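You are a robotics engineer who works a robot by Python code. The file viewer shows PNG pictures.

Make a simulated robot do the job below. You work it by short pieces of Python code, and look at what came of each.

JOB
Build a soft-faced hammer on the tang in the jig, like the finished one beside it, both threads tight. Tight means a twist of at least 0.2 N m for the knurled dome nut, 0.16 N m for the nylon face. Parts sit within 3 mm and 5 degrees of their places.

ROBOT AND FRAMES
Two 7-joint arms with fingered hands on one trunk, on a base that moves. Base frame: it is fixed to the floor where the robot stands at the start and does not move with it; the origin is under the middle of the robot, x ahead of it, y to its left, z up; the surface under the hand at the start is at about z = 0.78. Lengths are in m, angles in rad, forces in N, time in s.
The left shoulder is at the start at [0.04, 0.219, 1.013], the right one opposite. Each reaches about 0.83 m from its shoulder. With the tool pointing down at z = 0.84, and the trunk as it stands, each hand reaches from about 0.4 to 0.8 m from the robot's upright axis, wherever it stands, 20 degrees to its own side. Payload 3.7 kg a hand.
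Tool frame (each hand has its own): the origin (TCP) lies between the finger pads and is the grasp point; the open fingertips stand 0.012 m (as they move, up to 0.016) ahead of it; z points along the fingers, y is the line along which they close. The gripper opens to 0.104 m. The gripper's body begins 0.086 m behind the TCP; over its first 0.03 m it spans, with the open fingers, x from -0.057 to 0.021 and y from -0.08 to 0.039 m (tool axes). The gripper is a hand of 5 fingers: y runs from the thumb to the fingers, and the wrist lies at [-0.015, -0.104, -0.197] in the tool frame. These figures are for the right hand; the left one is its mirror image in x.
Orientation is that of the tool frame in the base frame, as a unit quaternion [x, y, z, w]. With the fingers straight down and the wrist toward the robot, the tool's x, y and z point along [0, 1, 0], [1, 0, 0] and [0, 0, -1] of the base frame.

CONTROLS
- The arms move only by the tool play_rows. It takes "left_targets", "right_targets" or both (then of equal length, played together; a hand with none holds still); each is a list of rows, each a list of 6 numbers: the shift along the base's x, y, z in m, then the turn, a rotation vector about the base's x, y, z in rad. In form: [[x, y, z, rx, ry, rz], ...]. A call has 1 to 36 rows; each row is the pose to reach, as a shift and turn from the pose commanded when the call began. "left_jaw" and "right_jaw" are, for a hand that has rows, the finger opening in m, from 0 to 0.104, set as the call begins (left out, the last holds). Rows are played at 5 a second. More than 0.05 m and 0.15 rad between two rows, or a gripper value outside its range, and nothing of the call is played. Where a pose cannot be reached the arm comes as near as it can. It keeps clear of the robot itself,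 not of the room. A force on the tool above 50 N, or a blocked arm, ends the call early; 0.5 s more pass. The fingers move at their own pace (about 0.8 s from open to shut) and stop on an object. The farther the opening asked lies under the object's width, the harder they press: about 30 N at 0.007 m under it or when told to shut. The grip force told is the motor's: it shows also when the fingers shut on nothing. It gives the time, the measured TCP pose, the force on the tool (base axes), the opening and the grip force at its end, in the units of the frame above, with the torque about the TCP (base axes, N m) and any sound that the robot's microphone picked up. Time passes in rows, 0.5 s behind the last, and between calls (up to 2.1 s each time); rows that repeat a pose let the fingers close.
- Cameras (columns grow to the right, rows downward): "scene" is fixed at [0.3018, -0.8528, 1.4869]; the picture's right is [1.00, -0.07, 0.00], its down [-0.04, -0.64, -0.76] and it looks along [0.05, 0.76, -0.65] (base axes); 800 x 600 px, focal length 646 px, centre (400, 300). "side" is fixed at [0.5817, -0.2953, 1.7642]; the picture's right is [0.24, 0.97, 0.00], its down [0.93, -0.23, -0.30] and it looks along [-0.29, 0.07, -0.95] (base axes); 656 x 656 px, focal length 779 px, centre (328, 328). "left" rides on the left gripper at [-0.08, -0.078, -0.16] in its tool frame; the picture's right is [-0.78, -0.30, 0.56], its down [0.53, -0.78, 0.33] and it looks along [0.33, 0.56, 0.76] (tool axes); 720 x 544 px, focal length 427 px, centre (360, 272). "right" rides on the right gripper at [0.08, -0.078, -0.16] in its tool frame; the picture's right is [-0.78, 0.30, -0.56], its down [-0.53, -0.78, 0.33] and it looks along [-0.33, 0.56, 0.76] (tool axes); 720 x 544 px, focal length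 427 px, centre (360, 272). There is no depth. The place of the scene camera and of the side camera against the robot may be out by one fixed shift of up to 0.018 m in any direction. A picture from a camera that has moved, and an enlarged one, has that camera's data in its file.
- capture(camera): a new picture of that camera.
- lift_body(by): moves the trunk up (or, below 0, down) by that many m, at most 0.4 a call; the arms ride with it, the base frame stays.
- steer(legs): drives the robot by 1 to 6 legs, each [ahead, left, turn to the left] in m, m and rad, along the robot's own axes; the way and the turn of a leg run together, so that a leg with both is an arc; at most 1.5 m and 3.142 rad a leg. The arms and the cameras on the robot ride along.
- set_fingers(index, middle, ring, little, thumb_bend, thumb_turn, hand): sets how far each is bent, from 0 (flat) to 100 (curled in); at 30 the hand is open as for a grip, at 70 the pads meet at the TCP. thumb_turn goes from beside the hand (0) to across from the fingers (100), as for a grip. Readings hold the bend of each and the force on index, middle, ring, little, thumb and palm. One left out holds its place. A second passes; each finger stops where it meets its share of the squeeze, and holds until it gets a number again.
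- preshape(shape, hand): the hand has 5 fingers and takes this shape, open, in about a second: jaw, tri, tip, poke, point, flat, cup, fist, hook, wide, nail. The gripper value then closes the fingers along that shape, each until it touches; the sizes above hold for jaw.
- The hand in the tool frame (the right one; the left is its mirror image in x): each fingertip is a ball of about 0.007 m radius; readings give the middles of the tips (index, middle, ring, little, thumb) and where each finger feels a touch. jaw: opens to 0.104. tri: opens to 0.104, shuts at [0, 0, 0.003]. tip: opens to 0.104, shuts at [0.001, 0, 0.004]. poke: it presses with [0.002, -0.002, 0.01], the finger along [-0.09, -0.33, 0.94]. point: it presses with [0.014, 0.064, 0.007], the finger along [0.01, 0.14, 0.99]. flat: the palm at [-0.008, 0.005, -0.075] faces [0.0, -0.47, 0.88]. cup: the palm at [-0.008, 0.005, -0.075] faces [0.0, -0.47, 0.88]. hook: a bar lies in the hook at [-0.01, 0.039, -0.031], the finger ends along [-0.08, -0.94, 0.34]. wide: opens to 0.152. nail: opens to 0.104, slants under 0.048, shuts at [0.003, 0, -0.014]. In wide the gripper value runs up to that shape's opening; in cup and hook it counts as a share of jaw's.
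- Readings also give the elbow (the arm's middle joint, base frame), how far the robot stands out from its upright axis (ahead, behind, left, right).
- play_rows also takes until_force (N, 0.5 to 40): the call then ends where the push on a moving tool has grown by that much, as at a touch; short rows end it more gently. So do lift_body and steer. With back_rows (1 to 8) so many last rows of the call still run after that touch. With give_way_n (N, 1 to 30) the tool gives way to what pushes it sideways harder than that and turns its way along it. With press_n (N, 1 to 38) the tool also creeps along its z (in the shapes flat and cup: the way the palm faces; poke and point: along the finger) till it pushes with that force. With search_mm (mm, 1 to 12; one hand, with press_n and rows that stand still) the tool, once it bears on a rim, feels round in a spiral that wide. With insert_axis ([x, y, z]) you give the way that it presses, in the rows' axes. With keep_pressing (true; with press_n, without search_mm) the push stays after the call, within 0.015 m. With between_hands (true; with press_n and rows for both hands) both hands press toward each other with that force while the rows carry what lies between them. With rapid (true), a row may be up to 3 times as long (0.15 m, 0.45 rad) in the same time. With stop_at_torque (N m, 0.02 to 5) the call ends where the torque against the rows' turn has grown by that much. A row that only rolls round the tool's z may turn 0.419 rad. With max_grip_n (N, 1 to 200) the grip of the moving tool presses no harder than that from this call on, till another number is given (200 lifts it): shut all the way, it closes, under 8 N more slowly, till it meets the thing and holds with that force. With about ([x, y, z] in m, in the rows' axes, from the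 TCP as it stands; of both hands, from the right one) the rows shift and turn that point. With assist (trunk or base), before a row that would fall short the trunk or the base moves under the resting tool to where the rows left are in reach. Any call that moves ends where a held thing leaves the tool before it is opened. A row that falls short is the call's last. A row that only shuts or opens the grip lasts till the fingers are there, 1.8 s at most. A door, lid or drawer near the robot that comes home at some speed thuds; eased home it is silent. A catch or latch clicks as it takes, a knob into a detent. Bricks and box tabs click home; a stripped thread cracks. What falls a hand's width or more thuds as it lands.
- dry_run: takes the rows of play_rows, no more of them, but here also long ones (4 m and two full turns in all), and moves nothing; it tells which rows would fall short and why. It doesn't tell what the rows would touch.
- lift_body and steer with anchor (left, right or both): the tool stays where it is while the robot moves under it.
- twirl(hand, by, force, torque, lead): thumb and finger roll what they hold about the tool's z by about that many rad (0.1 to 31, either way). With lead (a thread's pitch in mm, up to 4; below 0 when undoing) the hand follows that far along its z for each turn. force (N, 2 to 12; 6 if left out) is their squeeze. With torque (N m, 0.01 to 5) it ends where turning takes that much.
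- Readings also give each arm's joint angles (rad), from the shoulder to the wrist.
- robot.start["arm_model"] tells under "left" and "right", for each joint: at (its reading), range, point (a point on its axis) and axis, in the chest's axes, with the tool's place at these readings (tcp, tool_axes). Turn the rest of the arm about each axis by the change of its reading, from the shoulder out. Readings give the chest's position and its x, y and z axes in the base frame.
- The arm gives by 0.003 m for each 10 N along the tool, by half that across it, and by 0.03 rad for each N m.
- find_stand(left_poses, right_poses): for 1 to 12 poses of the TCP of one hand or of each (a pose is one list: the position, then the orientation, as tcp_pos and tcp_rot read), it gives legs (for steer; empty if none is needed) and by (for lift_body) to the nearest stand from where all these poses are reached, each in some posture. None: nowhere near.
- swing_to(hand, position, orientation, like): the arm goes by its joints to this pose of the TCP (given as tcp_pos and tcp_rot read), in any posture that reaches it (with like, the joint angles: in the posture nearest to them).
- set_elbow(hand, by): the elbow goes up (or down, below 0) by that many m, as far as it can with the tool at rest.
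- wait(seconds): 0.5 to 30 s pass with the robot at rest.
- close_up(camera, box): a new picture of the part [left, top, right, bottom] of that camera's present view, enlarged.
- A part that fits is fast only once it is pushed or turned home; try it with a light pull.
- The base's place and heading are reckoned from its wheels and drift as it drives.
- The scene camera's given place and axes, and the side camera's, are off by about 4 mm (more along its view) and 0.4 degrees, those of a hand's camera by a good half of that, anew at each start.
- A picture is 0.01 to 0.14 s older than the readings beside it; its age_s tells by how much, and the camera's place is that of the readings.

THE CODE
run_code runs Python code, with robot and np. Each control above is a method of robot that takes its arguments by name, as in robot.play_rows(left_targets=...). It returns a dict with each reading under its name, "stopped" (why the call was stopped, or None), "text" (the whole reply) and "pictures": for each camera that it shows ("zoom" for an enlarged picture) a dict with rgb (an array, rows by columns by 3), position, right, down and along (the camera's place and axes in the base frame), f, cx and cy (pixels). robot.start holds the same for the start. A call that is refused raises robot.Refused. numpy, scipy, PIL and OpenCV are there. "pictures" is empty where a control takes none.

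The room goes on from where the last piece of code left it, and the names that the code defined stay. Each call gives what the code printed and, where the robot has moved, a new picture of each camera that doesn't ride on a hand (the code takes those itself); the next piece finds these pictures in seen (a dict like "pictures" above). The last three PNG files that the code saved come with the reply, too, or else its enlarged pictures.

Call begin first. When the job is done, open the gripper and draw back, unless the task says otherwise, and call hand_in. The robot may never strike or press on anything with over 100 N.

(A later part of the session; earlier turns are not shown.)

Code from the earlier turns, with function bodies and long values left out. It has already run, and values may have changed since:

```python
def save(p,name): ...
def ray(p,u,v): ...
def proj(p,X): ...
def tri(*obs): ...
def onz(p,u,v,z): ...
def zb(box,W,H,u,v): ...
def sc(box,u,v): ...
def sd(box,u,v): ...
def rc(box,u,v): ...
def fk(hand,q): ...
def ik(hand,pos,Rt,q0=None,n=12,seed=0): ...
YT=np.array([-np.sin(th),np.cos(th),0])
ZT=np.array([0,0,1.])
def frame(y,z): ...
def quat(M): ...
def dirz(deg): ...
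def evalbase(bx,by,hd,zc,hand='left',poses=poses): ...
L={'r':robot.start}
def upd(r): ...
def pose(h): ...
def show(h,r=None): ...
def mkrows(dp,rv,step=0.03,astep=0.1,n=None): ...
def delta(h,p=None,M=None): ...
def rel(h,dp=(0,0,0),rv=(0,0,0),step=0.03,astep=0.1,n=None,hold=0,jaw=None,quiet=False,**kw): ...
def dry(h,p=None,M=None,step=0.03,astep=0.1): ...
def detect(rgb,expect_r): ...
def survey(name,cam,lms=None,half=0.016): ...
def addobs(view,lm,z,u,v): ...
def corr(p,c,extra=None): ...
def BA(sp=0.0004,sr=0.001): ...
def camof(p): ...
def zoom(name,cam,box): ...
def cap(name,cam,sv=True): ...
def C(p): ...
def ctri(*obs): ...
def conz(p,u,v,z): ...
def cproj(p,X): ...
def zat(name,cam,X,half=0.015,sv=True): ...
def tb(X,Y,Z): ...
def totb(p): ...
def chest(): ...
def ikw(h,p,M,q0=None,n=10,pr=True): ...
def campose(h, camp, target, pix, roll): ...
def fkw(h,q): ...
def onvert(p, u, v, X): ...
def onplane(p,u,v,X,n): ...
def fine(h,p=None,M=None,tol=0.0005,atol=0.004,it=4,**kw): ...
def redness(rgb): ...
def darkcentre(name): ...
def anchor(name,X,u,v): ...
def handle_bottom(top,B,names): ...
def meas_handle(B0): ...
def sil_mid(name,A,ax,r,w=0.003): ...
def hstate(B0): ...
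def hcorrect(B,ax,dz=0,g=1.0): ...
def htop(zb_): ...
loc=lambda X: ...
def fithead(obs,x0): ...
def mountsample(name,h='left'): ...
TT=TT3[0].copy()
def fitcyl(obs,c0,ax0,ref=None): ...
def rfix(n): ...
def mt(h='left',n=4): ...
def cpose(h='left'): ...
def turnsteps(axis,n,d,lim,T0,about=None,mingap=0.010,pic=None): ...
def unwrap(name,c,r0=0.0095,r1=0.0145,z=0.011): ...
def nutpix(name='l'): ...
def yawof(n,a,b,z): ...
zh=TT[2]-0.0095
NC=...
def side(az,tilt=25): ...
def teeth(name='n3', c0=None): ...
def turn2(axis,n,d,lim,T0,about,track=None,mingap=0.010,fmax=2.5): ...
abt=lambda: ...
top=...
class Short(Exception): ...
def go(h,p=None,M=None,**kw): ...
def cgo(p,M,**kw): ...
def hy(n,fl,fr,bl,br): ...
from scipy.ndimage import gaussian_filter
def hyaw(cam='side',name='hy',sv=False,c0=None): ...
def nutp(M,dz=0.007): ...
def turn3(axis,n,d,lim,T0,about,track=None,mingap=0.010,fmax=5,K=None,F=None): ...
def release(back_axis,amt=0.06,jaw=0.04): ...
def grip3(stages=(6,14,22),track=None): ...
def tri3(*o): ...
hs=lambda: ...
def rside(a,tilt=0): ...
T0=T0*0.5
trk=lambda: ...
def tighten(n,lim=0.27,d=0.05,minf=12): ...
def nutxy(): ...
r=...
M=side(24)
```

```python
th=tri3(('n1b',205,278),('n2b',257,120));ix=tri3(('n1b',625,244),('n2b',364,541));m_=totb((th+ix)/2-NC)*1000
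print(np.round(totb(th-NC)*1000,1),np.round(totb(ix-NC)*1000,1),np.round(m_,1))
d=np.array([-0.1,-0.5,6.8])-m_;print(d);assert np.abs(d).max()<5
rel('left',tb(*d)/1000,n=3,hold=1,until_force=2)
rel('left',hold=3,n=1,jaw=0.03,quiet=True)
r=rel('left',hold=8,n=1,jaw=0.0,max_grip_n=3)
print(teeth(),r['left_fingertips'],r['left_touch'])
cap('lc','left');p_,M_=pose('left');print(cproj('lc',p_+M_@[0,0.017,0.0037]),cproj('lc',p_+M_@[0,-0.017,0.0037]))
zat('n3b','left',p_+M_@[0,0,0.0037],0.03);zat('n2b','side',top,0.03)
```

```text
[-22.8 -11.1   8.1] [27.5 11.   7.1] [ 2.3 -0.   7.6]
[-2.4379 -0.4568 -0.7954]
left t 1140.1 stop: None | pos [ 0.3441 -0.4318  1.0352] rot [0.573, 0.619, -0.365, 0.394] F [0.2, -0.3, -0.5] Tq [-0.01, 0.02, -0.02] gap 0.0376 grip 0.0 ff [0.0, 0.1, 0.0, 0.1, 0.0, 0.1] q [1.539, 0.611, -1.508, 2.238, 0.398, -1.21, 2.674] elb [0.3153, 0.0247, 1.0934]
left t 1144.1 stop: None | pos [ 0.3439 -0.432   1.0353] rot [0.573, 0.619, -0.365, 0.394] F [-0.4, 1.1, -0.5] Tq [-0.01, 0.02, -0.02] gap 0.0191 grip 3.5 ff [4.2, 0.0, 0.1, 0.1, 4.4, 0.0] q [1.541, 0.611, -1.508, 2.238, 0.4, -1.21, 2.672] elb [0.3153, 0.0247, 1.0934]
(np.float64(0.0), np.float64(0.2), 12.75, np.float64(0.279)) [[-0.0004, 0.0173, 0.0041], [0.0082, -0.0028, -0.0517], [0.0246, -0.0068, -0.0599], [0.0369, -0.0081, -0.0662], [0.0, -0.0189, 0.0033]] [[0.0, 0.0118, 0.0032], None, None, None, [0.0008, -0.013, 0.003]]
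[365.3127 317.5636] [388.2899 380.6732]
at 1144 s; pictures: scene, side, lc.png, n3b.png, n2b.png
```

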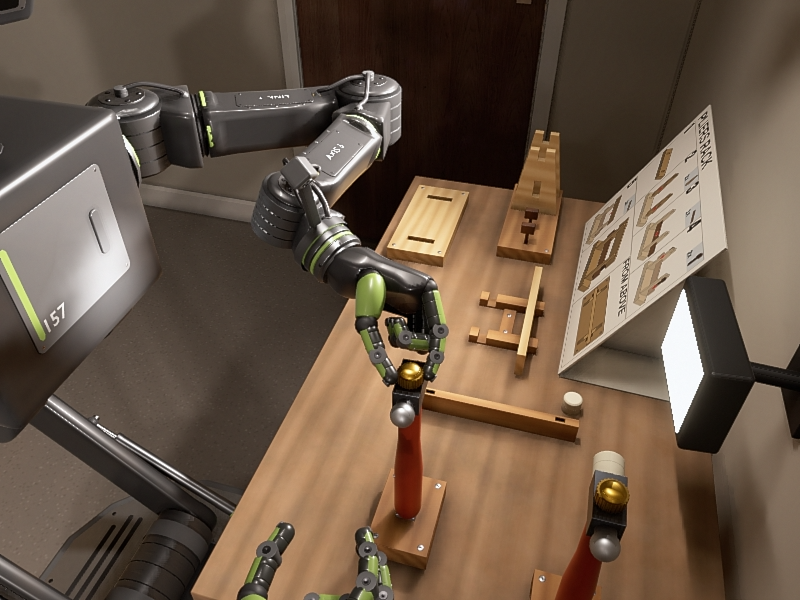

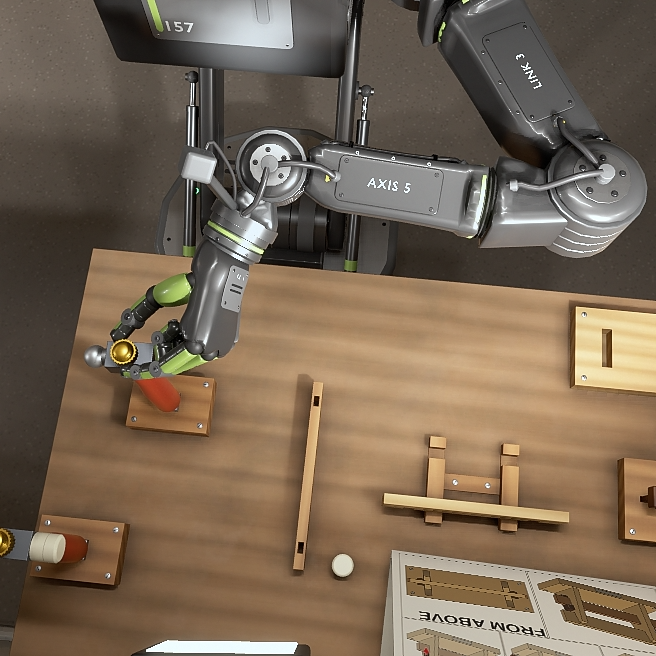

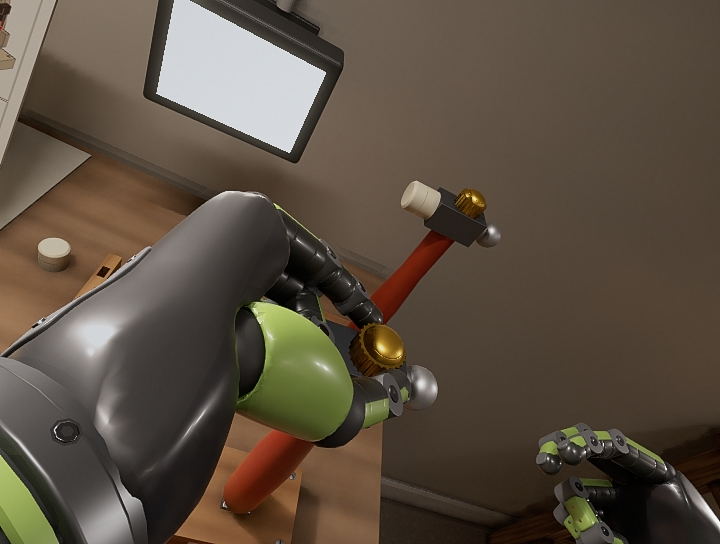

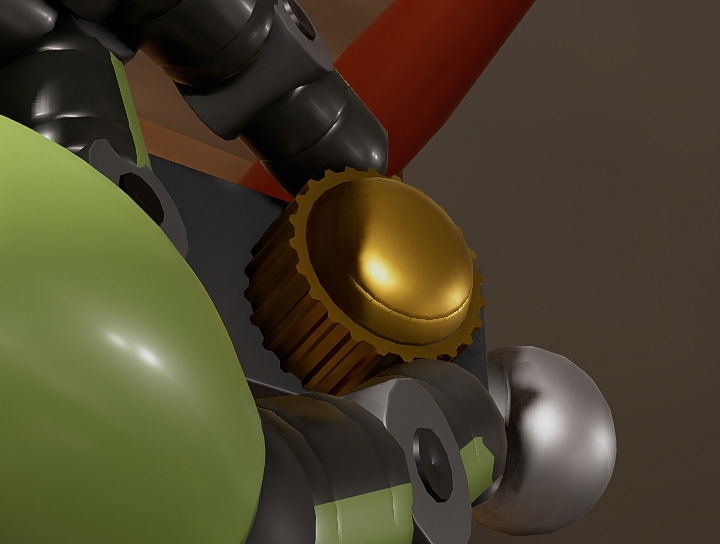

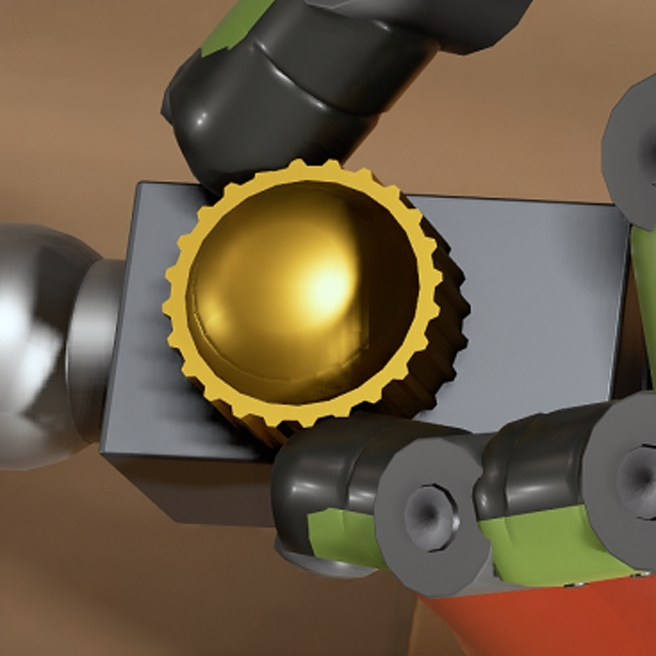

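```python
import cv2
BOX=[290,250,450,430]
def lz():
    z=zoom('lz','left',BOX);return np.asarray(z['rgb']).copy(),z
im0,z0=lz();from PIL import Image;Image.fromarray(im0).save('lz.png');print(im0.shape,z0['f'],z0['cx'],z0['cy'])
p_,M_=pose('left');print(cproj('lz',p_+M_@[0,0.017,0.0037]),cproj('lz',p_+M_@[0,0.018,0.0037]),cproj('lz',p_+M_@[0,-0.017,0.0037]),cproj('lz',p_+M_@[0,-0.018,0.0037]))
```

```text
(544, 720, 3) 1290.7 329.8 66.5
[345.855  204.1935] [344.0016 199.1029] [415.2923 394.9115] [417.5432 401.094 ]
at 1144 s; pictures: lz.png
```

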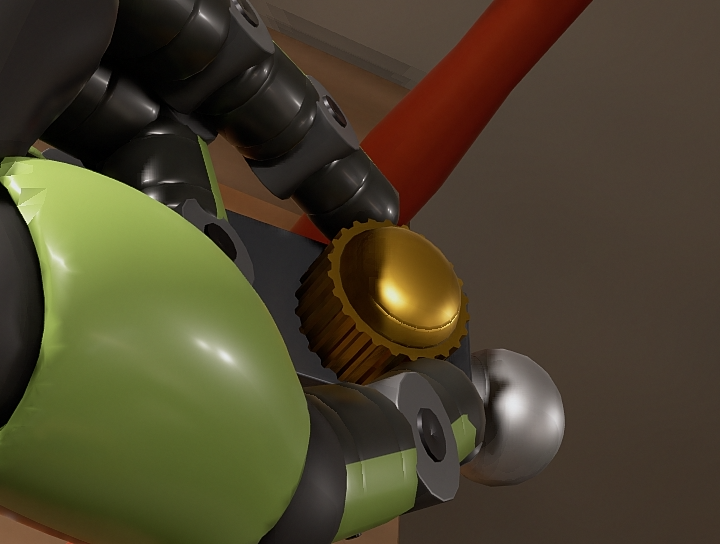

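```python
def gm(im):
    g=gaussian_filter(im.astype(np.float32).mean(2),1.0);g=np.log(g+12);return np.hypot(*np.gradient(g)).astype(np.float32)
G0=gm(im0);TP={'ix':(333,110,20),'th':(432,436,32)}
def trackhub(im):
    G=gm(im);out=[]
    for k,(u,v,h) in TP.items():
        t=G0[v-h:v+h,u-h+6:u+h-6];S=22;w=G[v-h-S:v+h+S,u-h+6-S:u+h-6+S];c=cv2.matchTemplate(w,t,cv2.TM_CCOEFF_NORMED);j,i=np.unravel_index(c.argmax(),c.shape)
        j=min(max(j,1),2*S-1);i=min(max(i,1),2*S-1)
        sx=(c[j,i-1]-c[j,i+1])/(2*(c[j,i-1]-2*c[j,i]+c[j,i+1]));sy=(c[j-1,i]-c[j+1,i])/(2*(c[j-1,i]-2*c[j,i]+c[j+1,i]))
        out.append((i+sx-S,j+sy-S,c.max()))
    wi=(out[0][0]*-0.34+out[0][1]*-0.94)/5.4/0.75;wt=(out[1][0]*0.34+out[1][1]*0.94)/6.9/0.7
    return round(float(wi+wt),2),round(float(wi),2),round(float(wt),2),round(float(out[0][2]),2),round(float(out[1][2]),2)
def azim(): z=totb(pose('left')[1][:,2]);return np.degrees(np.arctan2(z[0],-z[1]))
def gauge(n,d,f=3):
    res=[]
    for i in range(n):
        rel('left',hold=3,n=1,jaw=0.029,quiet=True)
        if d: rel('left',[0,0,0],ZT*np.radians(d),n=2,hold=1,quiet=True,about=list(map(float,abt())))
        r=rel('left',hold=8,n=1,jaw=0.0,max_grip_n=f,quiet=True);c=teeth();w=trackhub(lz()[0])
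        print('az %.1f'%azim(),'w',w,'nut',[float(x) for x in c[:3]],r['left_finger forces'][0],r['left_finger forces'][4],r['left_contact_force'],[np.round(np.array(r['left_touch'][k])*1000,1).tolist() if r['left_touch'][k] else None for k in (0,4)]);res.append((azim(),c[2],w[0]))
        if abs(c[0])>3 or abs(c[1])>3: print('halt');break
    return res
print(azim(),trackhub(lz()[0]))
res=gauge(1,0)+gauge(8,-4)
zat('n1b','scene',top,0.04);zat('n2b','side',top,0.04)
```

```text
24.39808455716133 (0.0, 0.0, 0.0, 1.0, 1.0)
az 24.4 w (-0.91, -0.26, -0.65, 0.97, 0.95) nut [0.4, 0.0, 12.89] 3.6 3.8 [-0.6, 0.2, 0.3] [[-0.1, 12.3, 4.5], [0.1, -12.8, 3.5]]
az 20.1 w (2.55, 2.22, 0.32, 0.96, 0.8) nut [0.2, -0.2, 12.95] 2.3 2.3 [-0.4, -0.2, -0.4] [[0.3, 13.1, 2.9], [-0.7, -12.0, 3.6]]
az 16.2 w (0.4, 0.26, 0.14, 0.87, 0.75) nut [0.4, -0.2, 12.98] 2.9 3.0 [0.6, 0.5, 0.7] [[0.0, 12.6, 4.2], [-0.1, -12.6, 4.4]]
az 12.3 w (-3.04, -3.36, 0.33, 0.74, 0.69) nut [-0.8, -0.8, 12.89] 4.3 3.9 [-0.4, 0.3, 1.6] [[-0.2, 11.5, 3.9], [1.2, -13.1, 4.2]]
az 8.2 w (-0.09, 0.31, -0.4, 0.83, 0.67) nut [0.2, -0.2, 12.88] 3.2 3.4 [-0.3, -0.2, 0.0] [[-0.3, 12.0, 3.8], [-0.9, -12.1, 2.9]]
az 4.3 w (0.74, 0.93, -0.2, 0.82, 0.67) nut [0.2, -0.2, 12.83] 2.5 2.7 [0.1, -0.2, 0.8] [[0.1, 11.2, 5.0], [0.2, -12.0, 3.4]]
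az 0.3 w (-1.0, -1.38, 0.37, 0.78, 0.67) nut [-1.0, -0.6, 12.58] 3.8 3.7 [0.5, 0.4, -0.6] [[-0.8, 11.8, 4.9], [-0.6, -12.4, 2.3]]
az -3.7 w (-0.0, 0.47, -0.47, 0.75, 0.69) nut [-0.2, -0.6, 12.59] 3.5 3.5 [0.3, 0.4, -0.1] [[-0.8, 11.8, 5.5], [-0.3, -13.2, 4.8]]
az -7.8 w (0.44, 0.23, 0.21, 0.71, 0.74) nut [0.2, -0.4, 12.68] 2.9 3.2 [0.4, 0.0, 0.3] [[0.0, 11.2, 5.2], [-0.5, -13.5, 5.5]]
at 1187 s; pictures: scene, side, n1b.png, n2b.png
```

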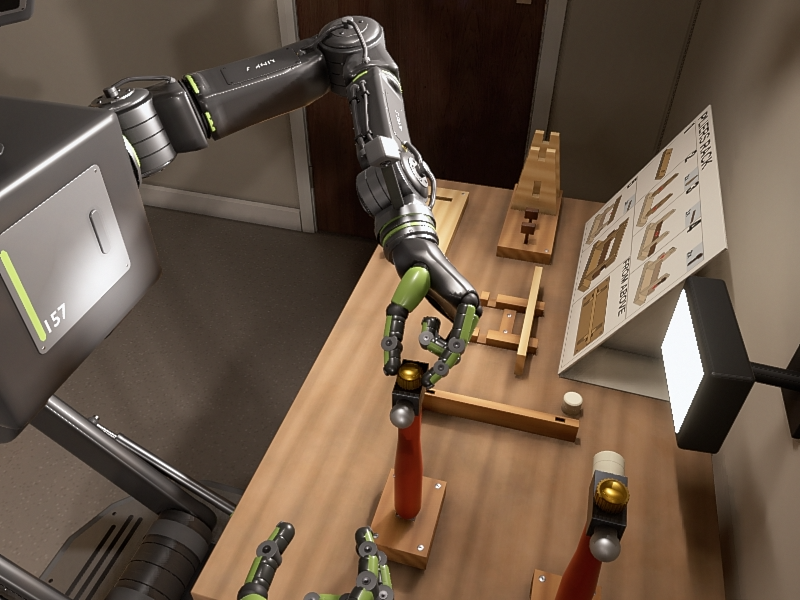

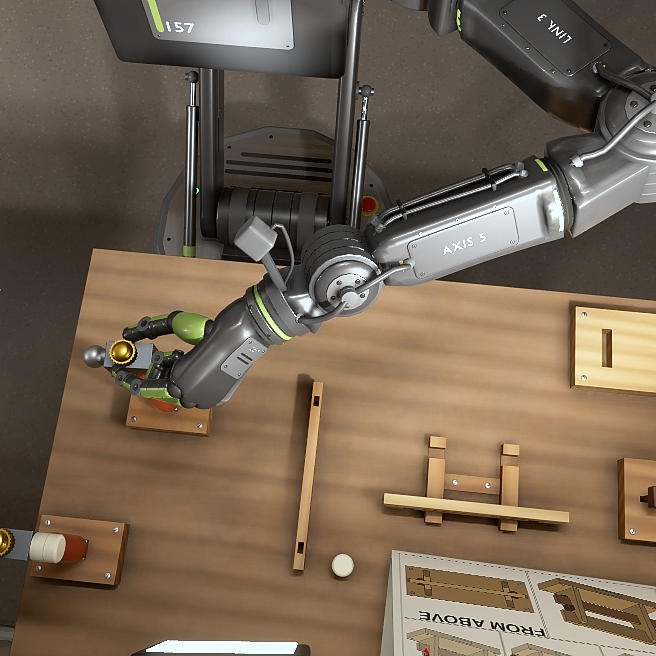

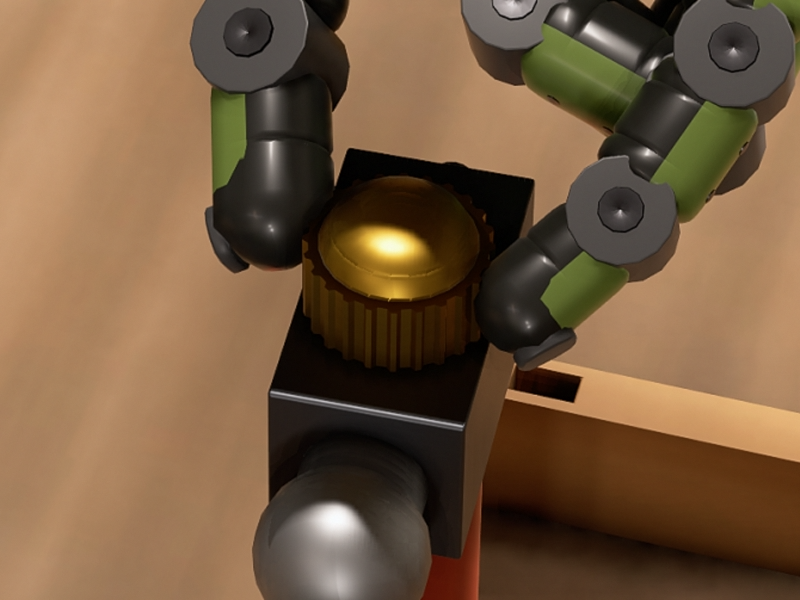

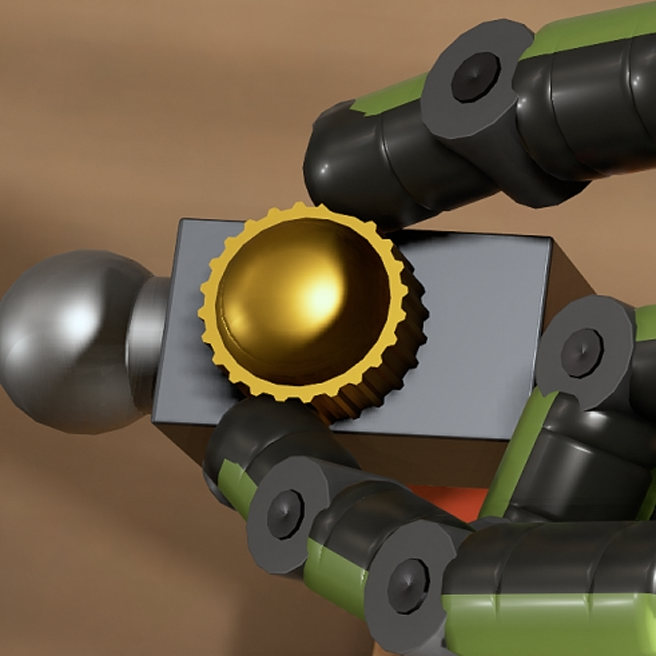

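```python
rel('left',hold=4,n=1,jaw=0.036,quiet=True)
rel('left',[0,0,0.0005],ZT*np.radians(8-azim()),astep=0.06,hold=1,about=list(map(float,abt())))
print(azim(),teeth(),hyaw('side'),L['r']['chest position'])
zat('n1b','scene',top,0.04);zat('n2b','side',top,0.04)
```

```text
left t 1190.7 stop: None | pos [ 0.343  -0.4315  1.0374] rot [0.655, 0.53, -0.419, 0.339] F [-0.4, 0.0, -0.3] Tq [0.02, 0.0, -0.01] gap 0.0341 grip 0.0 ff [0.1, 0.0, 0.0, 0.0, 0.0, 0.1] q [1.548, 0.745, -1.513, 2.138, 0.583, -0.742, 2.396] elb [0.3078, 0.0672, 1.0927]
7.953665466963849 (np.float64(0.0), np.float64(-0.4), 12.63, np.float64(0.285)) ([0.03, -0.25, 2.99], 16.9) [-0.1026, -0.2358, 1.0964]
at 1191 s; pictures: scene, side, n1b.png, n2b.png
```

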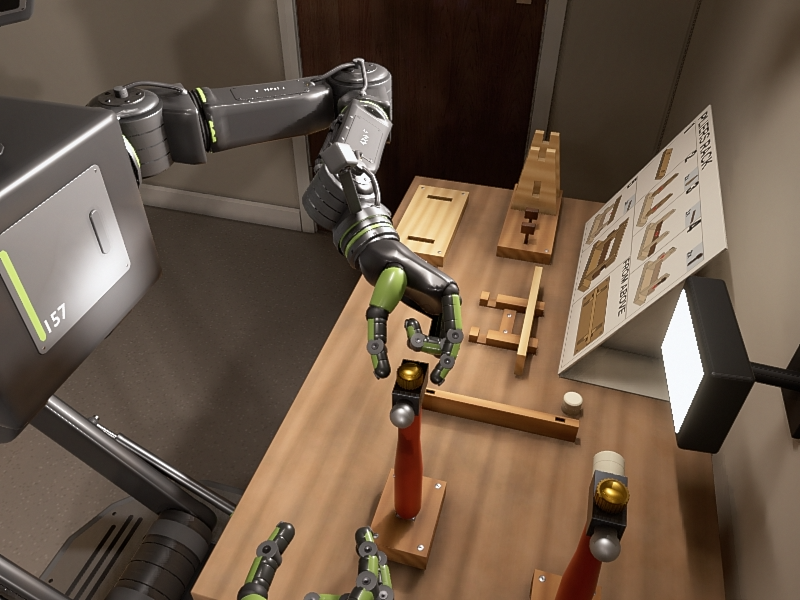

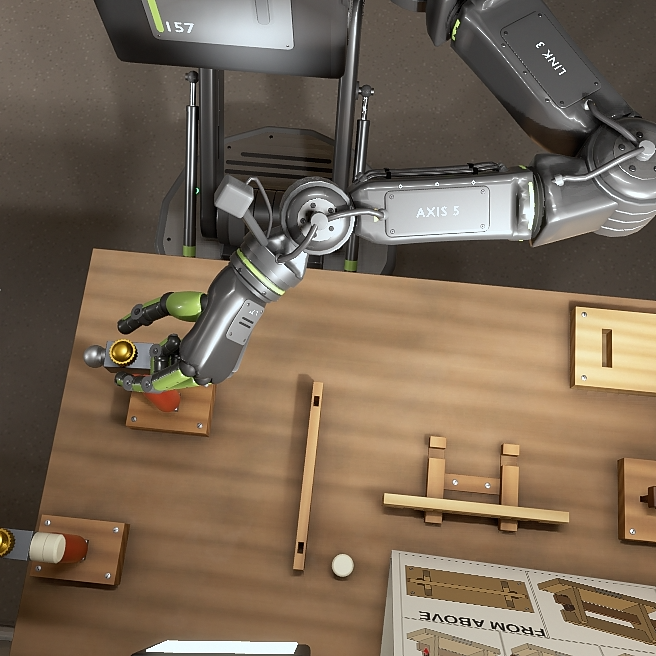

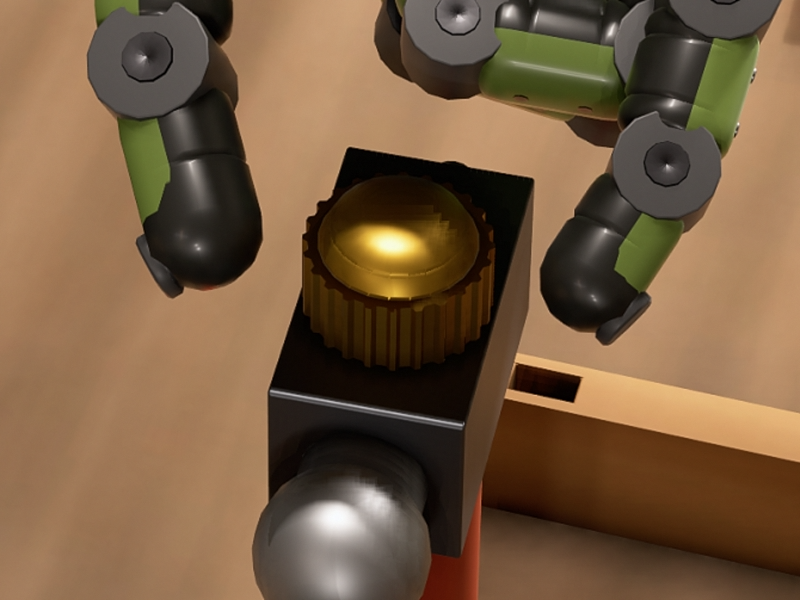

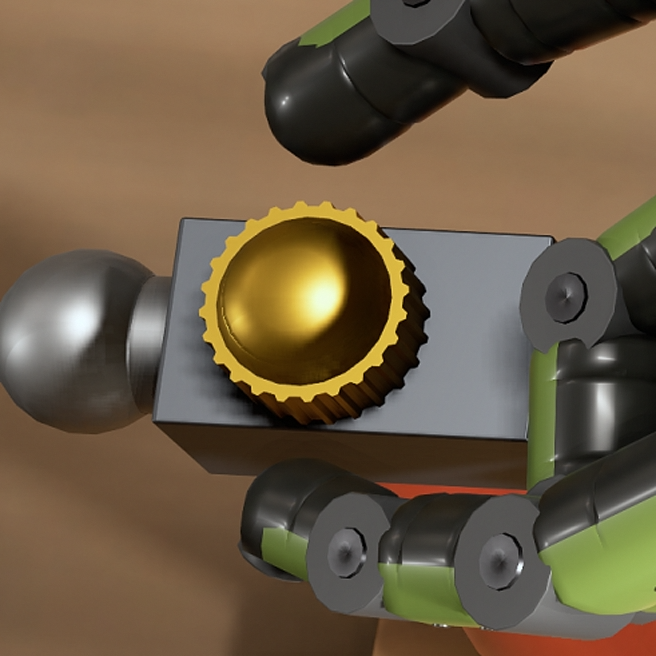

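```python
def centre(thp,ixp,depth=0.4,h=7.0):
    th=tri3(('n1b',*thp[:2]),('n2b',*thp[2:]));ix=tri3(('n1b',*ixp[:2]),('n2b',*ixp[2:]));m_=totb((th+ix)/2-NC)*1000
    c=teeth();a=np.radians(azim());tg=np.array([c[0]+0.3+depth*np.sin(a),c[1]-depth*np.cos(a),h])
    print(np.round(totb(th-NC)*1000,1),np.round(totb(ix-NC)*1000,1),np.round(m_,1),'move',np.round(tg-m_,1));assert np.abs(tg-m_).max()<5
    rel('left',tb(*(tg-m_))/1000,n=3,hold=1,until_force=2,quiet=True)
def tch():
    r=L['r'];return [np.round((np.array(r['left_touch'][k])-r['left_fingertips'][k])*1000,1).tolist() if r['left_touch'][k] else None for k in (0,4)]
trk=lambda:('az %.1f'%azim(),[float(x) for x in teeth()[:3]],hyaw('scene')[0][2],tch(),L['r']['chest position'][2])
def tighten(n,lim=0.27,d=0.04,minf=10,azmin=-8):
    c0=teeth()
    for i in range(n):
        if azim()-np.degrees(d)<azmin-0.5: print('end of stroke');break
        t,_=turn3(-ZT,1,d,lim,T0,abt,trk,mingap=0.005);c=teeth();r=L['r'];ft=np.array(r['left_fingertips'])
        if t>lim or abs(c[1]-c0[1])>1.9 or abs(c[0]-c0[0])>2.5 or min(r['left_finger forces'][0],r['left_finger forces'][4])<minf or np.linalg.norm(r['left_mean force'])>4 or min(ft[0,0],ft[4,0])<-0.003: print('halt');break
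centre((203,231,326,104),(594,278,300,516))
T0,F0=mt(n=10);print(T0,F0);T0=T0*0.5
ok=grip3((6,13),lambda:(teeth()[:3],tch()))
if min(L['r']['left_finger forces'][0],L['r']['left_finger forces'][4])>10.5: tighten(8)
zat('n1b','scene',top,0.04);zat('n2b','side',top,0.04)
```

```text
[-25.7  -3.1   8. ] [25.3  3.1  8. ] [-0.2 -0.   8. ] move [ 0.5 -0.8 -1. ]
[0.    0.    0.001] [ 0.065 -0.06  -0.084]
6 None [ 0.005 -0.05   0.024] [0.3 0.4 0.8] 0.0155 [6.6, 0.1, 0.0, 0.1, 6.3, 0.0] [[-0.6, 15.3, 3.9], [-0.3, -18.7, 2.9]] ((np.float64(-0.8), np.float64(-0.6), 12.45), [[0.8, -5.4, 1.6], [1.2, 5.4, 0.4]])
13 None [0.015 0.02  0.04 ] [-0.2  0.3 -0.1] 0.0153 [12.4, 0.0, 0.1, 0.0, 12.3, 0.1] [[-2.2, 14.7, 4.6], [-1.1, -18.9, 3.9]] ((np.float64(-0.6), np.float64(-1.4), 11.68), [[0.6, -4.6, 0.5], [0.3, 4.8, -1.5]])
0 None twist 0.012 F [ 0.1  0.2 -0.1] 12.8 0.0152 12.4 12.2 tips [[-2.2, 14.7, 4.6], [-1.7, -18.9, 4.1]] ('az 5.6', [-1.4, -2.2, 10.32], 0.94, [[-0.2, -5.1, 0.6], [-0.3, 5.3, -0.7]], 1.0964)
0 None twist 0.042 F [-0.1  0.3 -0.1] 13.4 0.0149 13.2 13.1 tips [[-2.2, 14.7, 4.6], [-1.7, -18.9, 4.1]] ('az 3.7', [-0.8, -2.0, 9.31], 0.45, [[0.2, -3.6, 0.4], [-0.1, 4.7, -1.4]], 1.098)
0 None twist 0.036 F [ 0.3  0.3 -0.1] 13.0 0.0149 13.3 13.3 tips [[-2.2, 14.7, 4.6], [-1.7, -18.9, 4.1]] ('az 1.3', [-1.0, -1.8, 6.89], 0.24, [[0.3, -3.7, 0.5], [-0.5, 4.5, -0.8]], 1.098)
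0 None twist 0.046 F [0.2 0.2 0. ] 12.9 0.0149 13.3 13.2 tips [[-2.2, 14.7, 4.6], [-1.7, -18.9, 4.1]] ('az -0.8', [0.0, -1.8, 5.26], 0.54, [[0.2, -3.6, 0.5], [-0.4, 4.5, -0.4]], 1.098)
0 None twist 0.059 F [0.1 0.3 0. ] 13.3 0.0149 13.3 13.3 tips [[-2.2, 14.7, 4.6], [-1.7, -18.9, 4.1]] ('az -3.4', [0.2, -1.8, 3.14], 0.32, [[-0.8, -4.2, 0.6], [-0.1, 4.9, -0.6]], 1.098)
0 None twist 0.044 F [0.2 0.3 0. ] 13.1 0.0145 12.8 12.7 tips [[-2.2, 14.7, 4.6], [-1.7, -18.9, 4.1]] ('az -5.6', [0.2, -2.0, 1.41], 0.29, [[-0.8, -3.5, 0.3], [-0.6, 5.1, -1.1]], 1.098)
0 None twist 0.059 F [0.4 0.5 0. ] 12.9 0.0145 12.9 12.6 tips [[-3.0, 14.9, 5.6], [-2.5, -18.5, 3.0]] ('az -7.8', [-0.2, -1.6, 14.66], -0.03, [[-0.3, -4.3, 0.0], [-0.4, 4.5, 0.3]], 1.1026)
end of stroke
at 1224 s; pictures: scene, side, n1b.png, n2b.png
```

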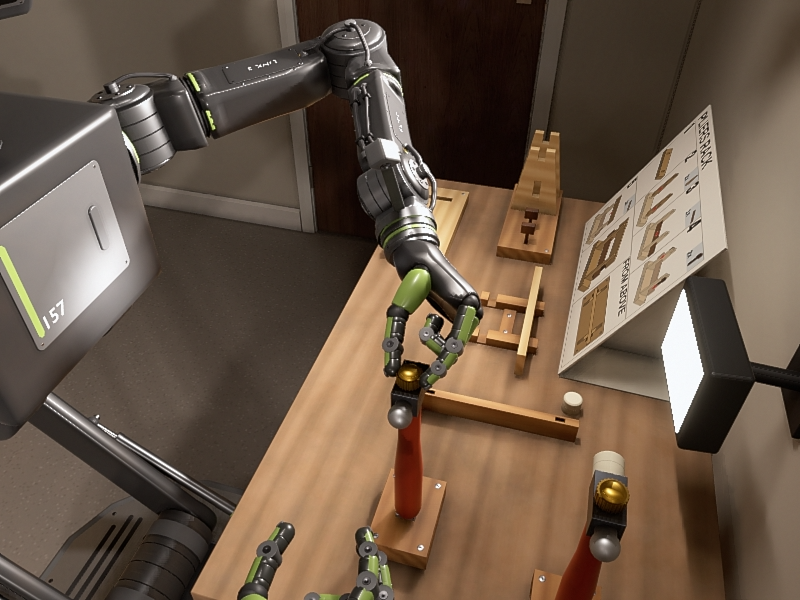

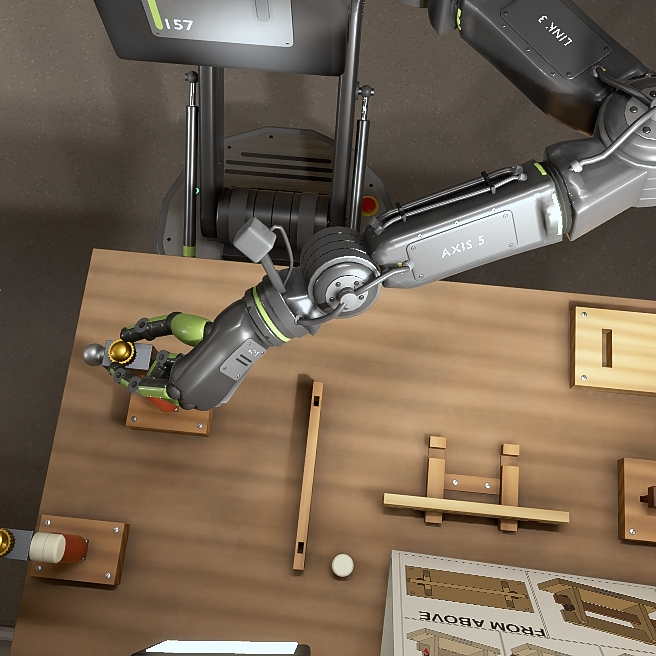

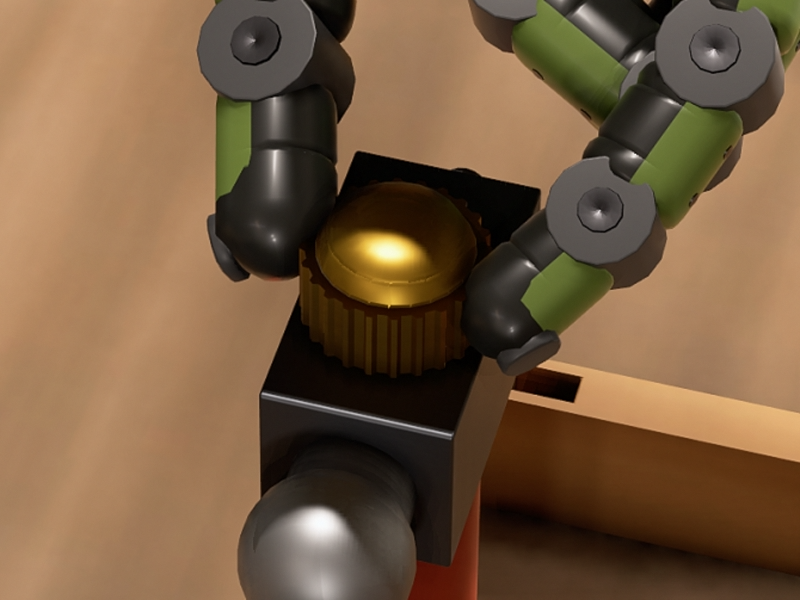

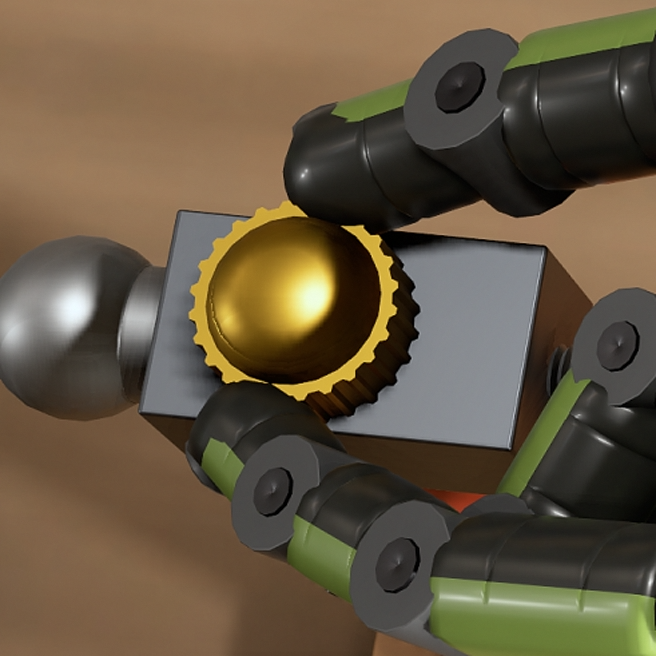

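```python
release(ZT,0.03,jaw=0.036)
print(teeth(),hyaw('side'))
rel('left',[0,0,0.0015],ZT*np.radians(27-azim()),astep=0.06,hold=1,about=list(map(float,abt())))
print(azim(),teeth(),hyaw('side'),L['r']['chest position'])
zat('n1b','scene',top,0.04);zat('n2b','side',top,0.04)
```

```text
left t 1228.1 stop: None | pos [ 0.3457 -0.4311  1.0354] rot [0.716, 0.443, -0.458, 0.285] F [0.4, 0.7, -0.8] Tq [0.01, -0.01, 0.01] gap 0.0361 grip 0.1 ff [0.1, 0.0, 0.1, 0.1, 0.0, 0.0] q [1.724, 0.763, -1.751, 1.969, 0.972, -0.298, 2.014] elb [0.3035, 0.0722, 1.1377]
(np.float64(0.2), np.float64(0.0), 14.83, np.float64(0.29)) ([0.32, 0.09, 0.22], 17.7)
left t 1230.7 stop: None | pos [ 0.3432 -0.4313  1.0356] rot [0.559, 0.632, -0.357, 0.401] F [0.4, -0.4, 0.6] Tq [0.01, 0.0, -0.03] gap 0.0361 grip 0.1 ff [0.0, 0.1, 0.0, 0.0, 0.0, 0.0] q [1.52, 0.579, -1.461, 2.243, 0.403, -1.3, 2.669] elb [0.3197, 0.0115, 1.0828]
26.829592479450135 (np.float64(0.2), np.float64(0.0), 14.86, np.float64(0.291)) ([0.31, 0.09, 0.29], 17.4) [-0.1023, -0.2364, 1.0923]
at 1231 s; pictures: scene, side, n1b.png, n2b.png
```

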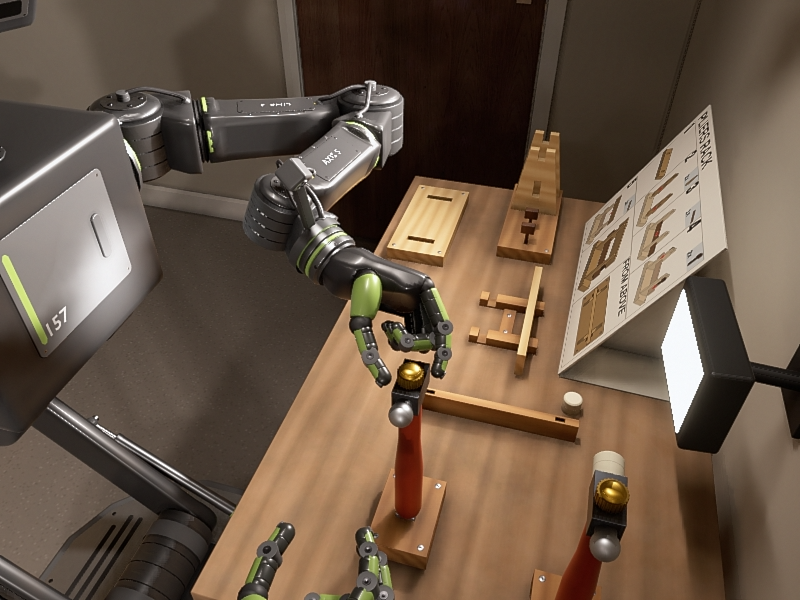

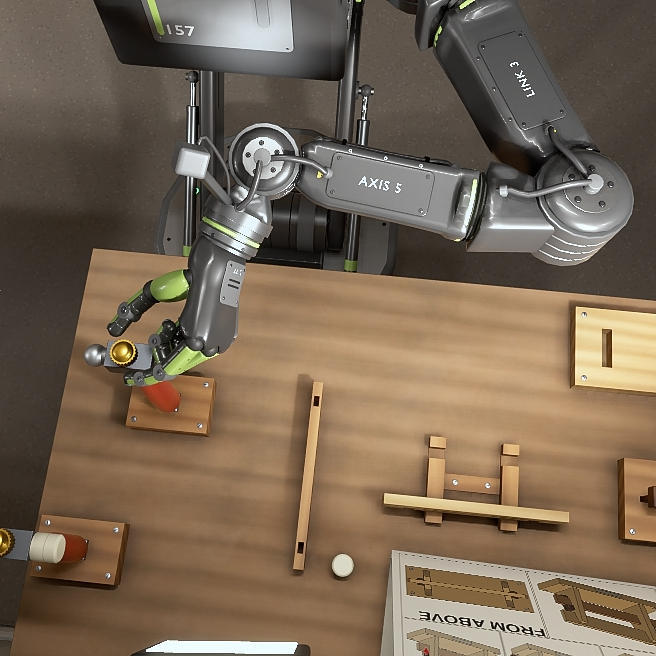

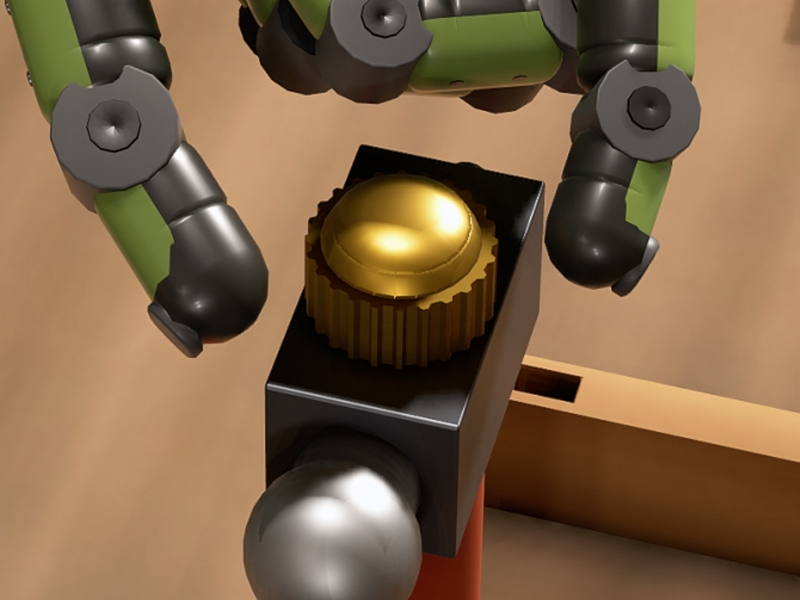

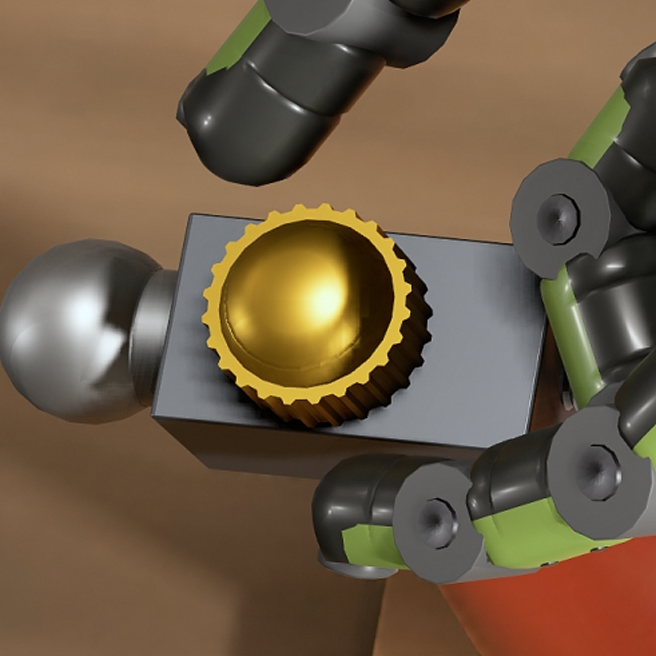

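```python
centre((210,285,250,125),(598,236,370,510),depth=0.2,h=6.8)
T0,F0=mt(n=10);print(T0,F0);T0=T0*0.5
ok=grip3((6,14),lambda:(teeth()[:3],tch()))
if min(L['r']['left_finger forces'][0],L['r']['left_finger forces'][4])>10.5: tighten(16,lim=0.17)
zat('n1b','scene',top,0.04);zat('n2b','side',top,0.04)
```

```text
[-22.  -11.9   7.9] [23.8 11.1  7.4] [ 0.9 -0.4  7.6] move [-0.3  0.2 -0.8]
[ 0.015  0.002 -0.005] [-0.029  0.081  0.005]
6 None [-0.038  0.034 -0.012] [ 0.4 -0.2 -0.1] 0.0209 [5.3, 0.0, 0.1, 0.1, 5.2, 0.0] [[0.1, 17.1, 4.6], [0.2, -18.1, 2.4]] ((np.float64(0.0), np.float64(0.2), 14.97), [[-0.1, -4.8, -0.6], [-0.5, 6.8, 0.8]])
14 None [ 0.012  0.019 -0.002] [ 0.3 -0.4  0.1] 0.02 [13.2, 0.0, 0.0, 0.1, 13.2, 0.0] [[-1.0, 15.1, 3.9], [0.2, -17.9, 3.1]] ((np.float64(-0.2), np.float64(0.2), 14.94), [[0.5, -2.7, -0.4], [0.1, 6.1, -0.6]])
0 None twist 0.025 F [-0.1 -0.1 -0.2] 14.0 0.0202 13.6 13.7 tips [[-1.0, 15.1, 3.9], [-0.8, -17.2, 3.0]] ('az 25.2', [0.6, 0.2, 14.67], -0.13, [[-1.0, -2.6, -0.1], [0.1, 4.7, 0.0]], 1.0923)
0 None twist 0.037 F [ 0.1 -0.3  0.4] 14.0 0.0202 13.8 13.6 tips [[-1.0, 15.1, 3.9], [-0.8, -17.2, 3.0]] ('az 22.5', [0.0, 0.2, 13.98], -0.74, [[0.2, -2.9, -0.2], [0.0, 5.2, 0.2]], 1.0923)
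0 None twist 0.106 F [ 0.5 -0.2  0. ] 14.1 0.0205 13.3 13.0 tips [[-1.8, 15.3, 4.0], [-0.8, -17.2, 3.0]] ('az 20.4', [0.0, 0.0, 11.5], -0.82, [[0.2, -3.3, -0.1], [-0.7, 5.8, 0.0]], 1.0923)
0 None twist 0.084 F [-0.5 -0.3 -0. ] 13.8 0.0193 12.5 12.8 tips [[-1.8, 15.3, 4.0], [-0.8, -17.2, 3.0]] ('az 17.8', [0.6, 0.0, 9.0], -1.16, [[-0.3, -4.0, 0.3], [-0.1, 5.1, -0.1]], 1.0923)
0 None twist 0.076 F [-0.2 -0.   0.1] 14.0 0.0192 12.6 12.9 tips [[-1.8, 16.0, 4.0], [-0.8, -17.2, 3.0]] ('az 15.8', [0.2, 0.0, 8.01], -1.16, [[-0.6, -3.9, 1.0], [-0.8, 5.3, -0.7]], 1.0923)
0 None twist 0.074 F [0.1 0.5 0. ] 14.0 0.0192 13.1 12.9 tips [[-1.1, 15.9, 4.2], [-0.8, -17.2, 3.0]] ('az 13.4', [0.2, -0.4, 6.64], -0.98, [[-1.3, -3.8, 0.4], [-0.7, 5.0, -0.5]], 1.0922)
0 None twist 0.084 F [-0.5 -0.1 -0.1] 13.8 0.0192 12.9 13.2 tips [[-1.3, 15.8, 4.2], [-1.9, -17.4, 2.8]] ('az 11.3', [0.4, 0.0, 4.9], -1.19, [[-0.7, -4.9, -0.1], [-0.3, 5.0, 0.9]], 1.094)
0 None twist 0.101 F [-0.4  0.3  0.1] 14.9 0.0193 12.9 13.1 tips [[-1.3, 16.3, 4.2], [-1.9, -17.4, 2.8]] ('az 8.9', [0.6, 0.0, 2.84], -1.4, [[0.1, -4.1, 0.5], [-0.2, 5.6, -0.5]], 1.094)
0 None twist 0.119 F [-0.3 -0.4  0.1] 14.4 0.0202 13.5 13.8 tips [[-1.3, 16.3, 4.2], [-1.9, -17.4, 2.8]] ('az 6.8', [0.6, 0.4, 0.51], -1.47, [[-0.7, -4.4, -0.4], [-0.4, 5.3, -0.9]], 1.094)
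0 None twist 0.111 F [-0.3 -0.1  0.1] 13.9 0.0199 13.1 13.4 tips [[-1.3, 16.3, 4.2], [-0.1, -16.9, 2.7]] ('az 4.2', [0.2, 0.0, 13.44], -1.53, [[0.3, -4.5, 0.0], [-1.2, 4.4, -0.6]], 1.094)
0 None twist 0.137 F [-0.6 -0.6 -0.1] 14.8 0.0198 12.8 13.2 tips [[-1.3, 16.3, 4.2], [-0.1, -16.9, 2.7]] ('az 2.3', [0.8, 0.6, 11.79], -1.36, [[0.5, -4.1, -1.1], [-1.1, 4.5, -0.6]], 1.094)
0 None twist 0.113 F [-0.3 -0.5  0.1] 13.7 0.0198 13.0 13.4 tips [[-1.3, 16.3, 4.2], [-0.1, -16.9, 2.7]] ('az -0.2', [0.8, 1.0, 9.74], -1.19, [[-0.1, -4.1, -0.5], [-0.5, 4.4, -1.3]], 1.094)
0 None twist 0.134 F [-0.4 -0.5  0.1] 14.0 0.0198 13.1 13.5 tips [[-1.3, 16.3, 4.2], [-0.1, -16.9, 2.7]] ('az -2.5', [0.6, 0.6, 7.67], -1.29, [[0.3, -4.6, -0.6], [-0.3, 5.4, -0.7]], 1.094)
0 None twist 0.127 F [-0.5 -0.3  0.2] 14.7 0.0198 12.8 13.3 tips [[-1.3, 16.3, 4.2], [-0.1, -16.9, 2.7]] ('az -4.5', [1.4, 0.8, 6.25], -1.22, [[0.7, -3.9, -0.6], [-1.4, 5.6, -1.3]], 1.094)
0 None twist 0.149 F [-0.6 -0.6  0.1] 13.8 0.0198 13.1 13.5 tips [[-1.3, 16.3, 4.2], [-0.1, -16.9, 2.7]] ('az -6.8', [0.8, 0.8, 4.3], -1.52, [[-0.4, -3.5, -0.1], [-1.0, 4.8, -0.5]], 1.092)
end of stroke
at 1285 s; pictures: scene, side, n1b.png, n2b.png
```

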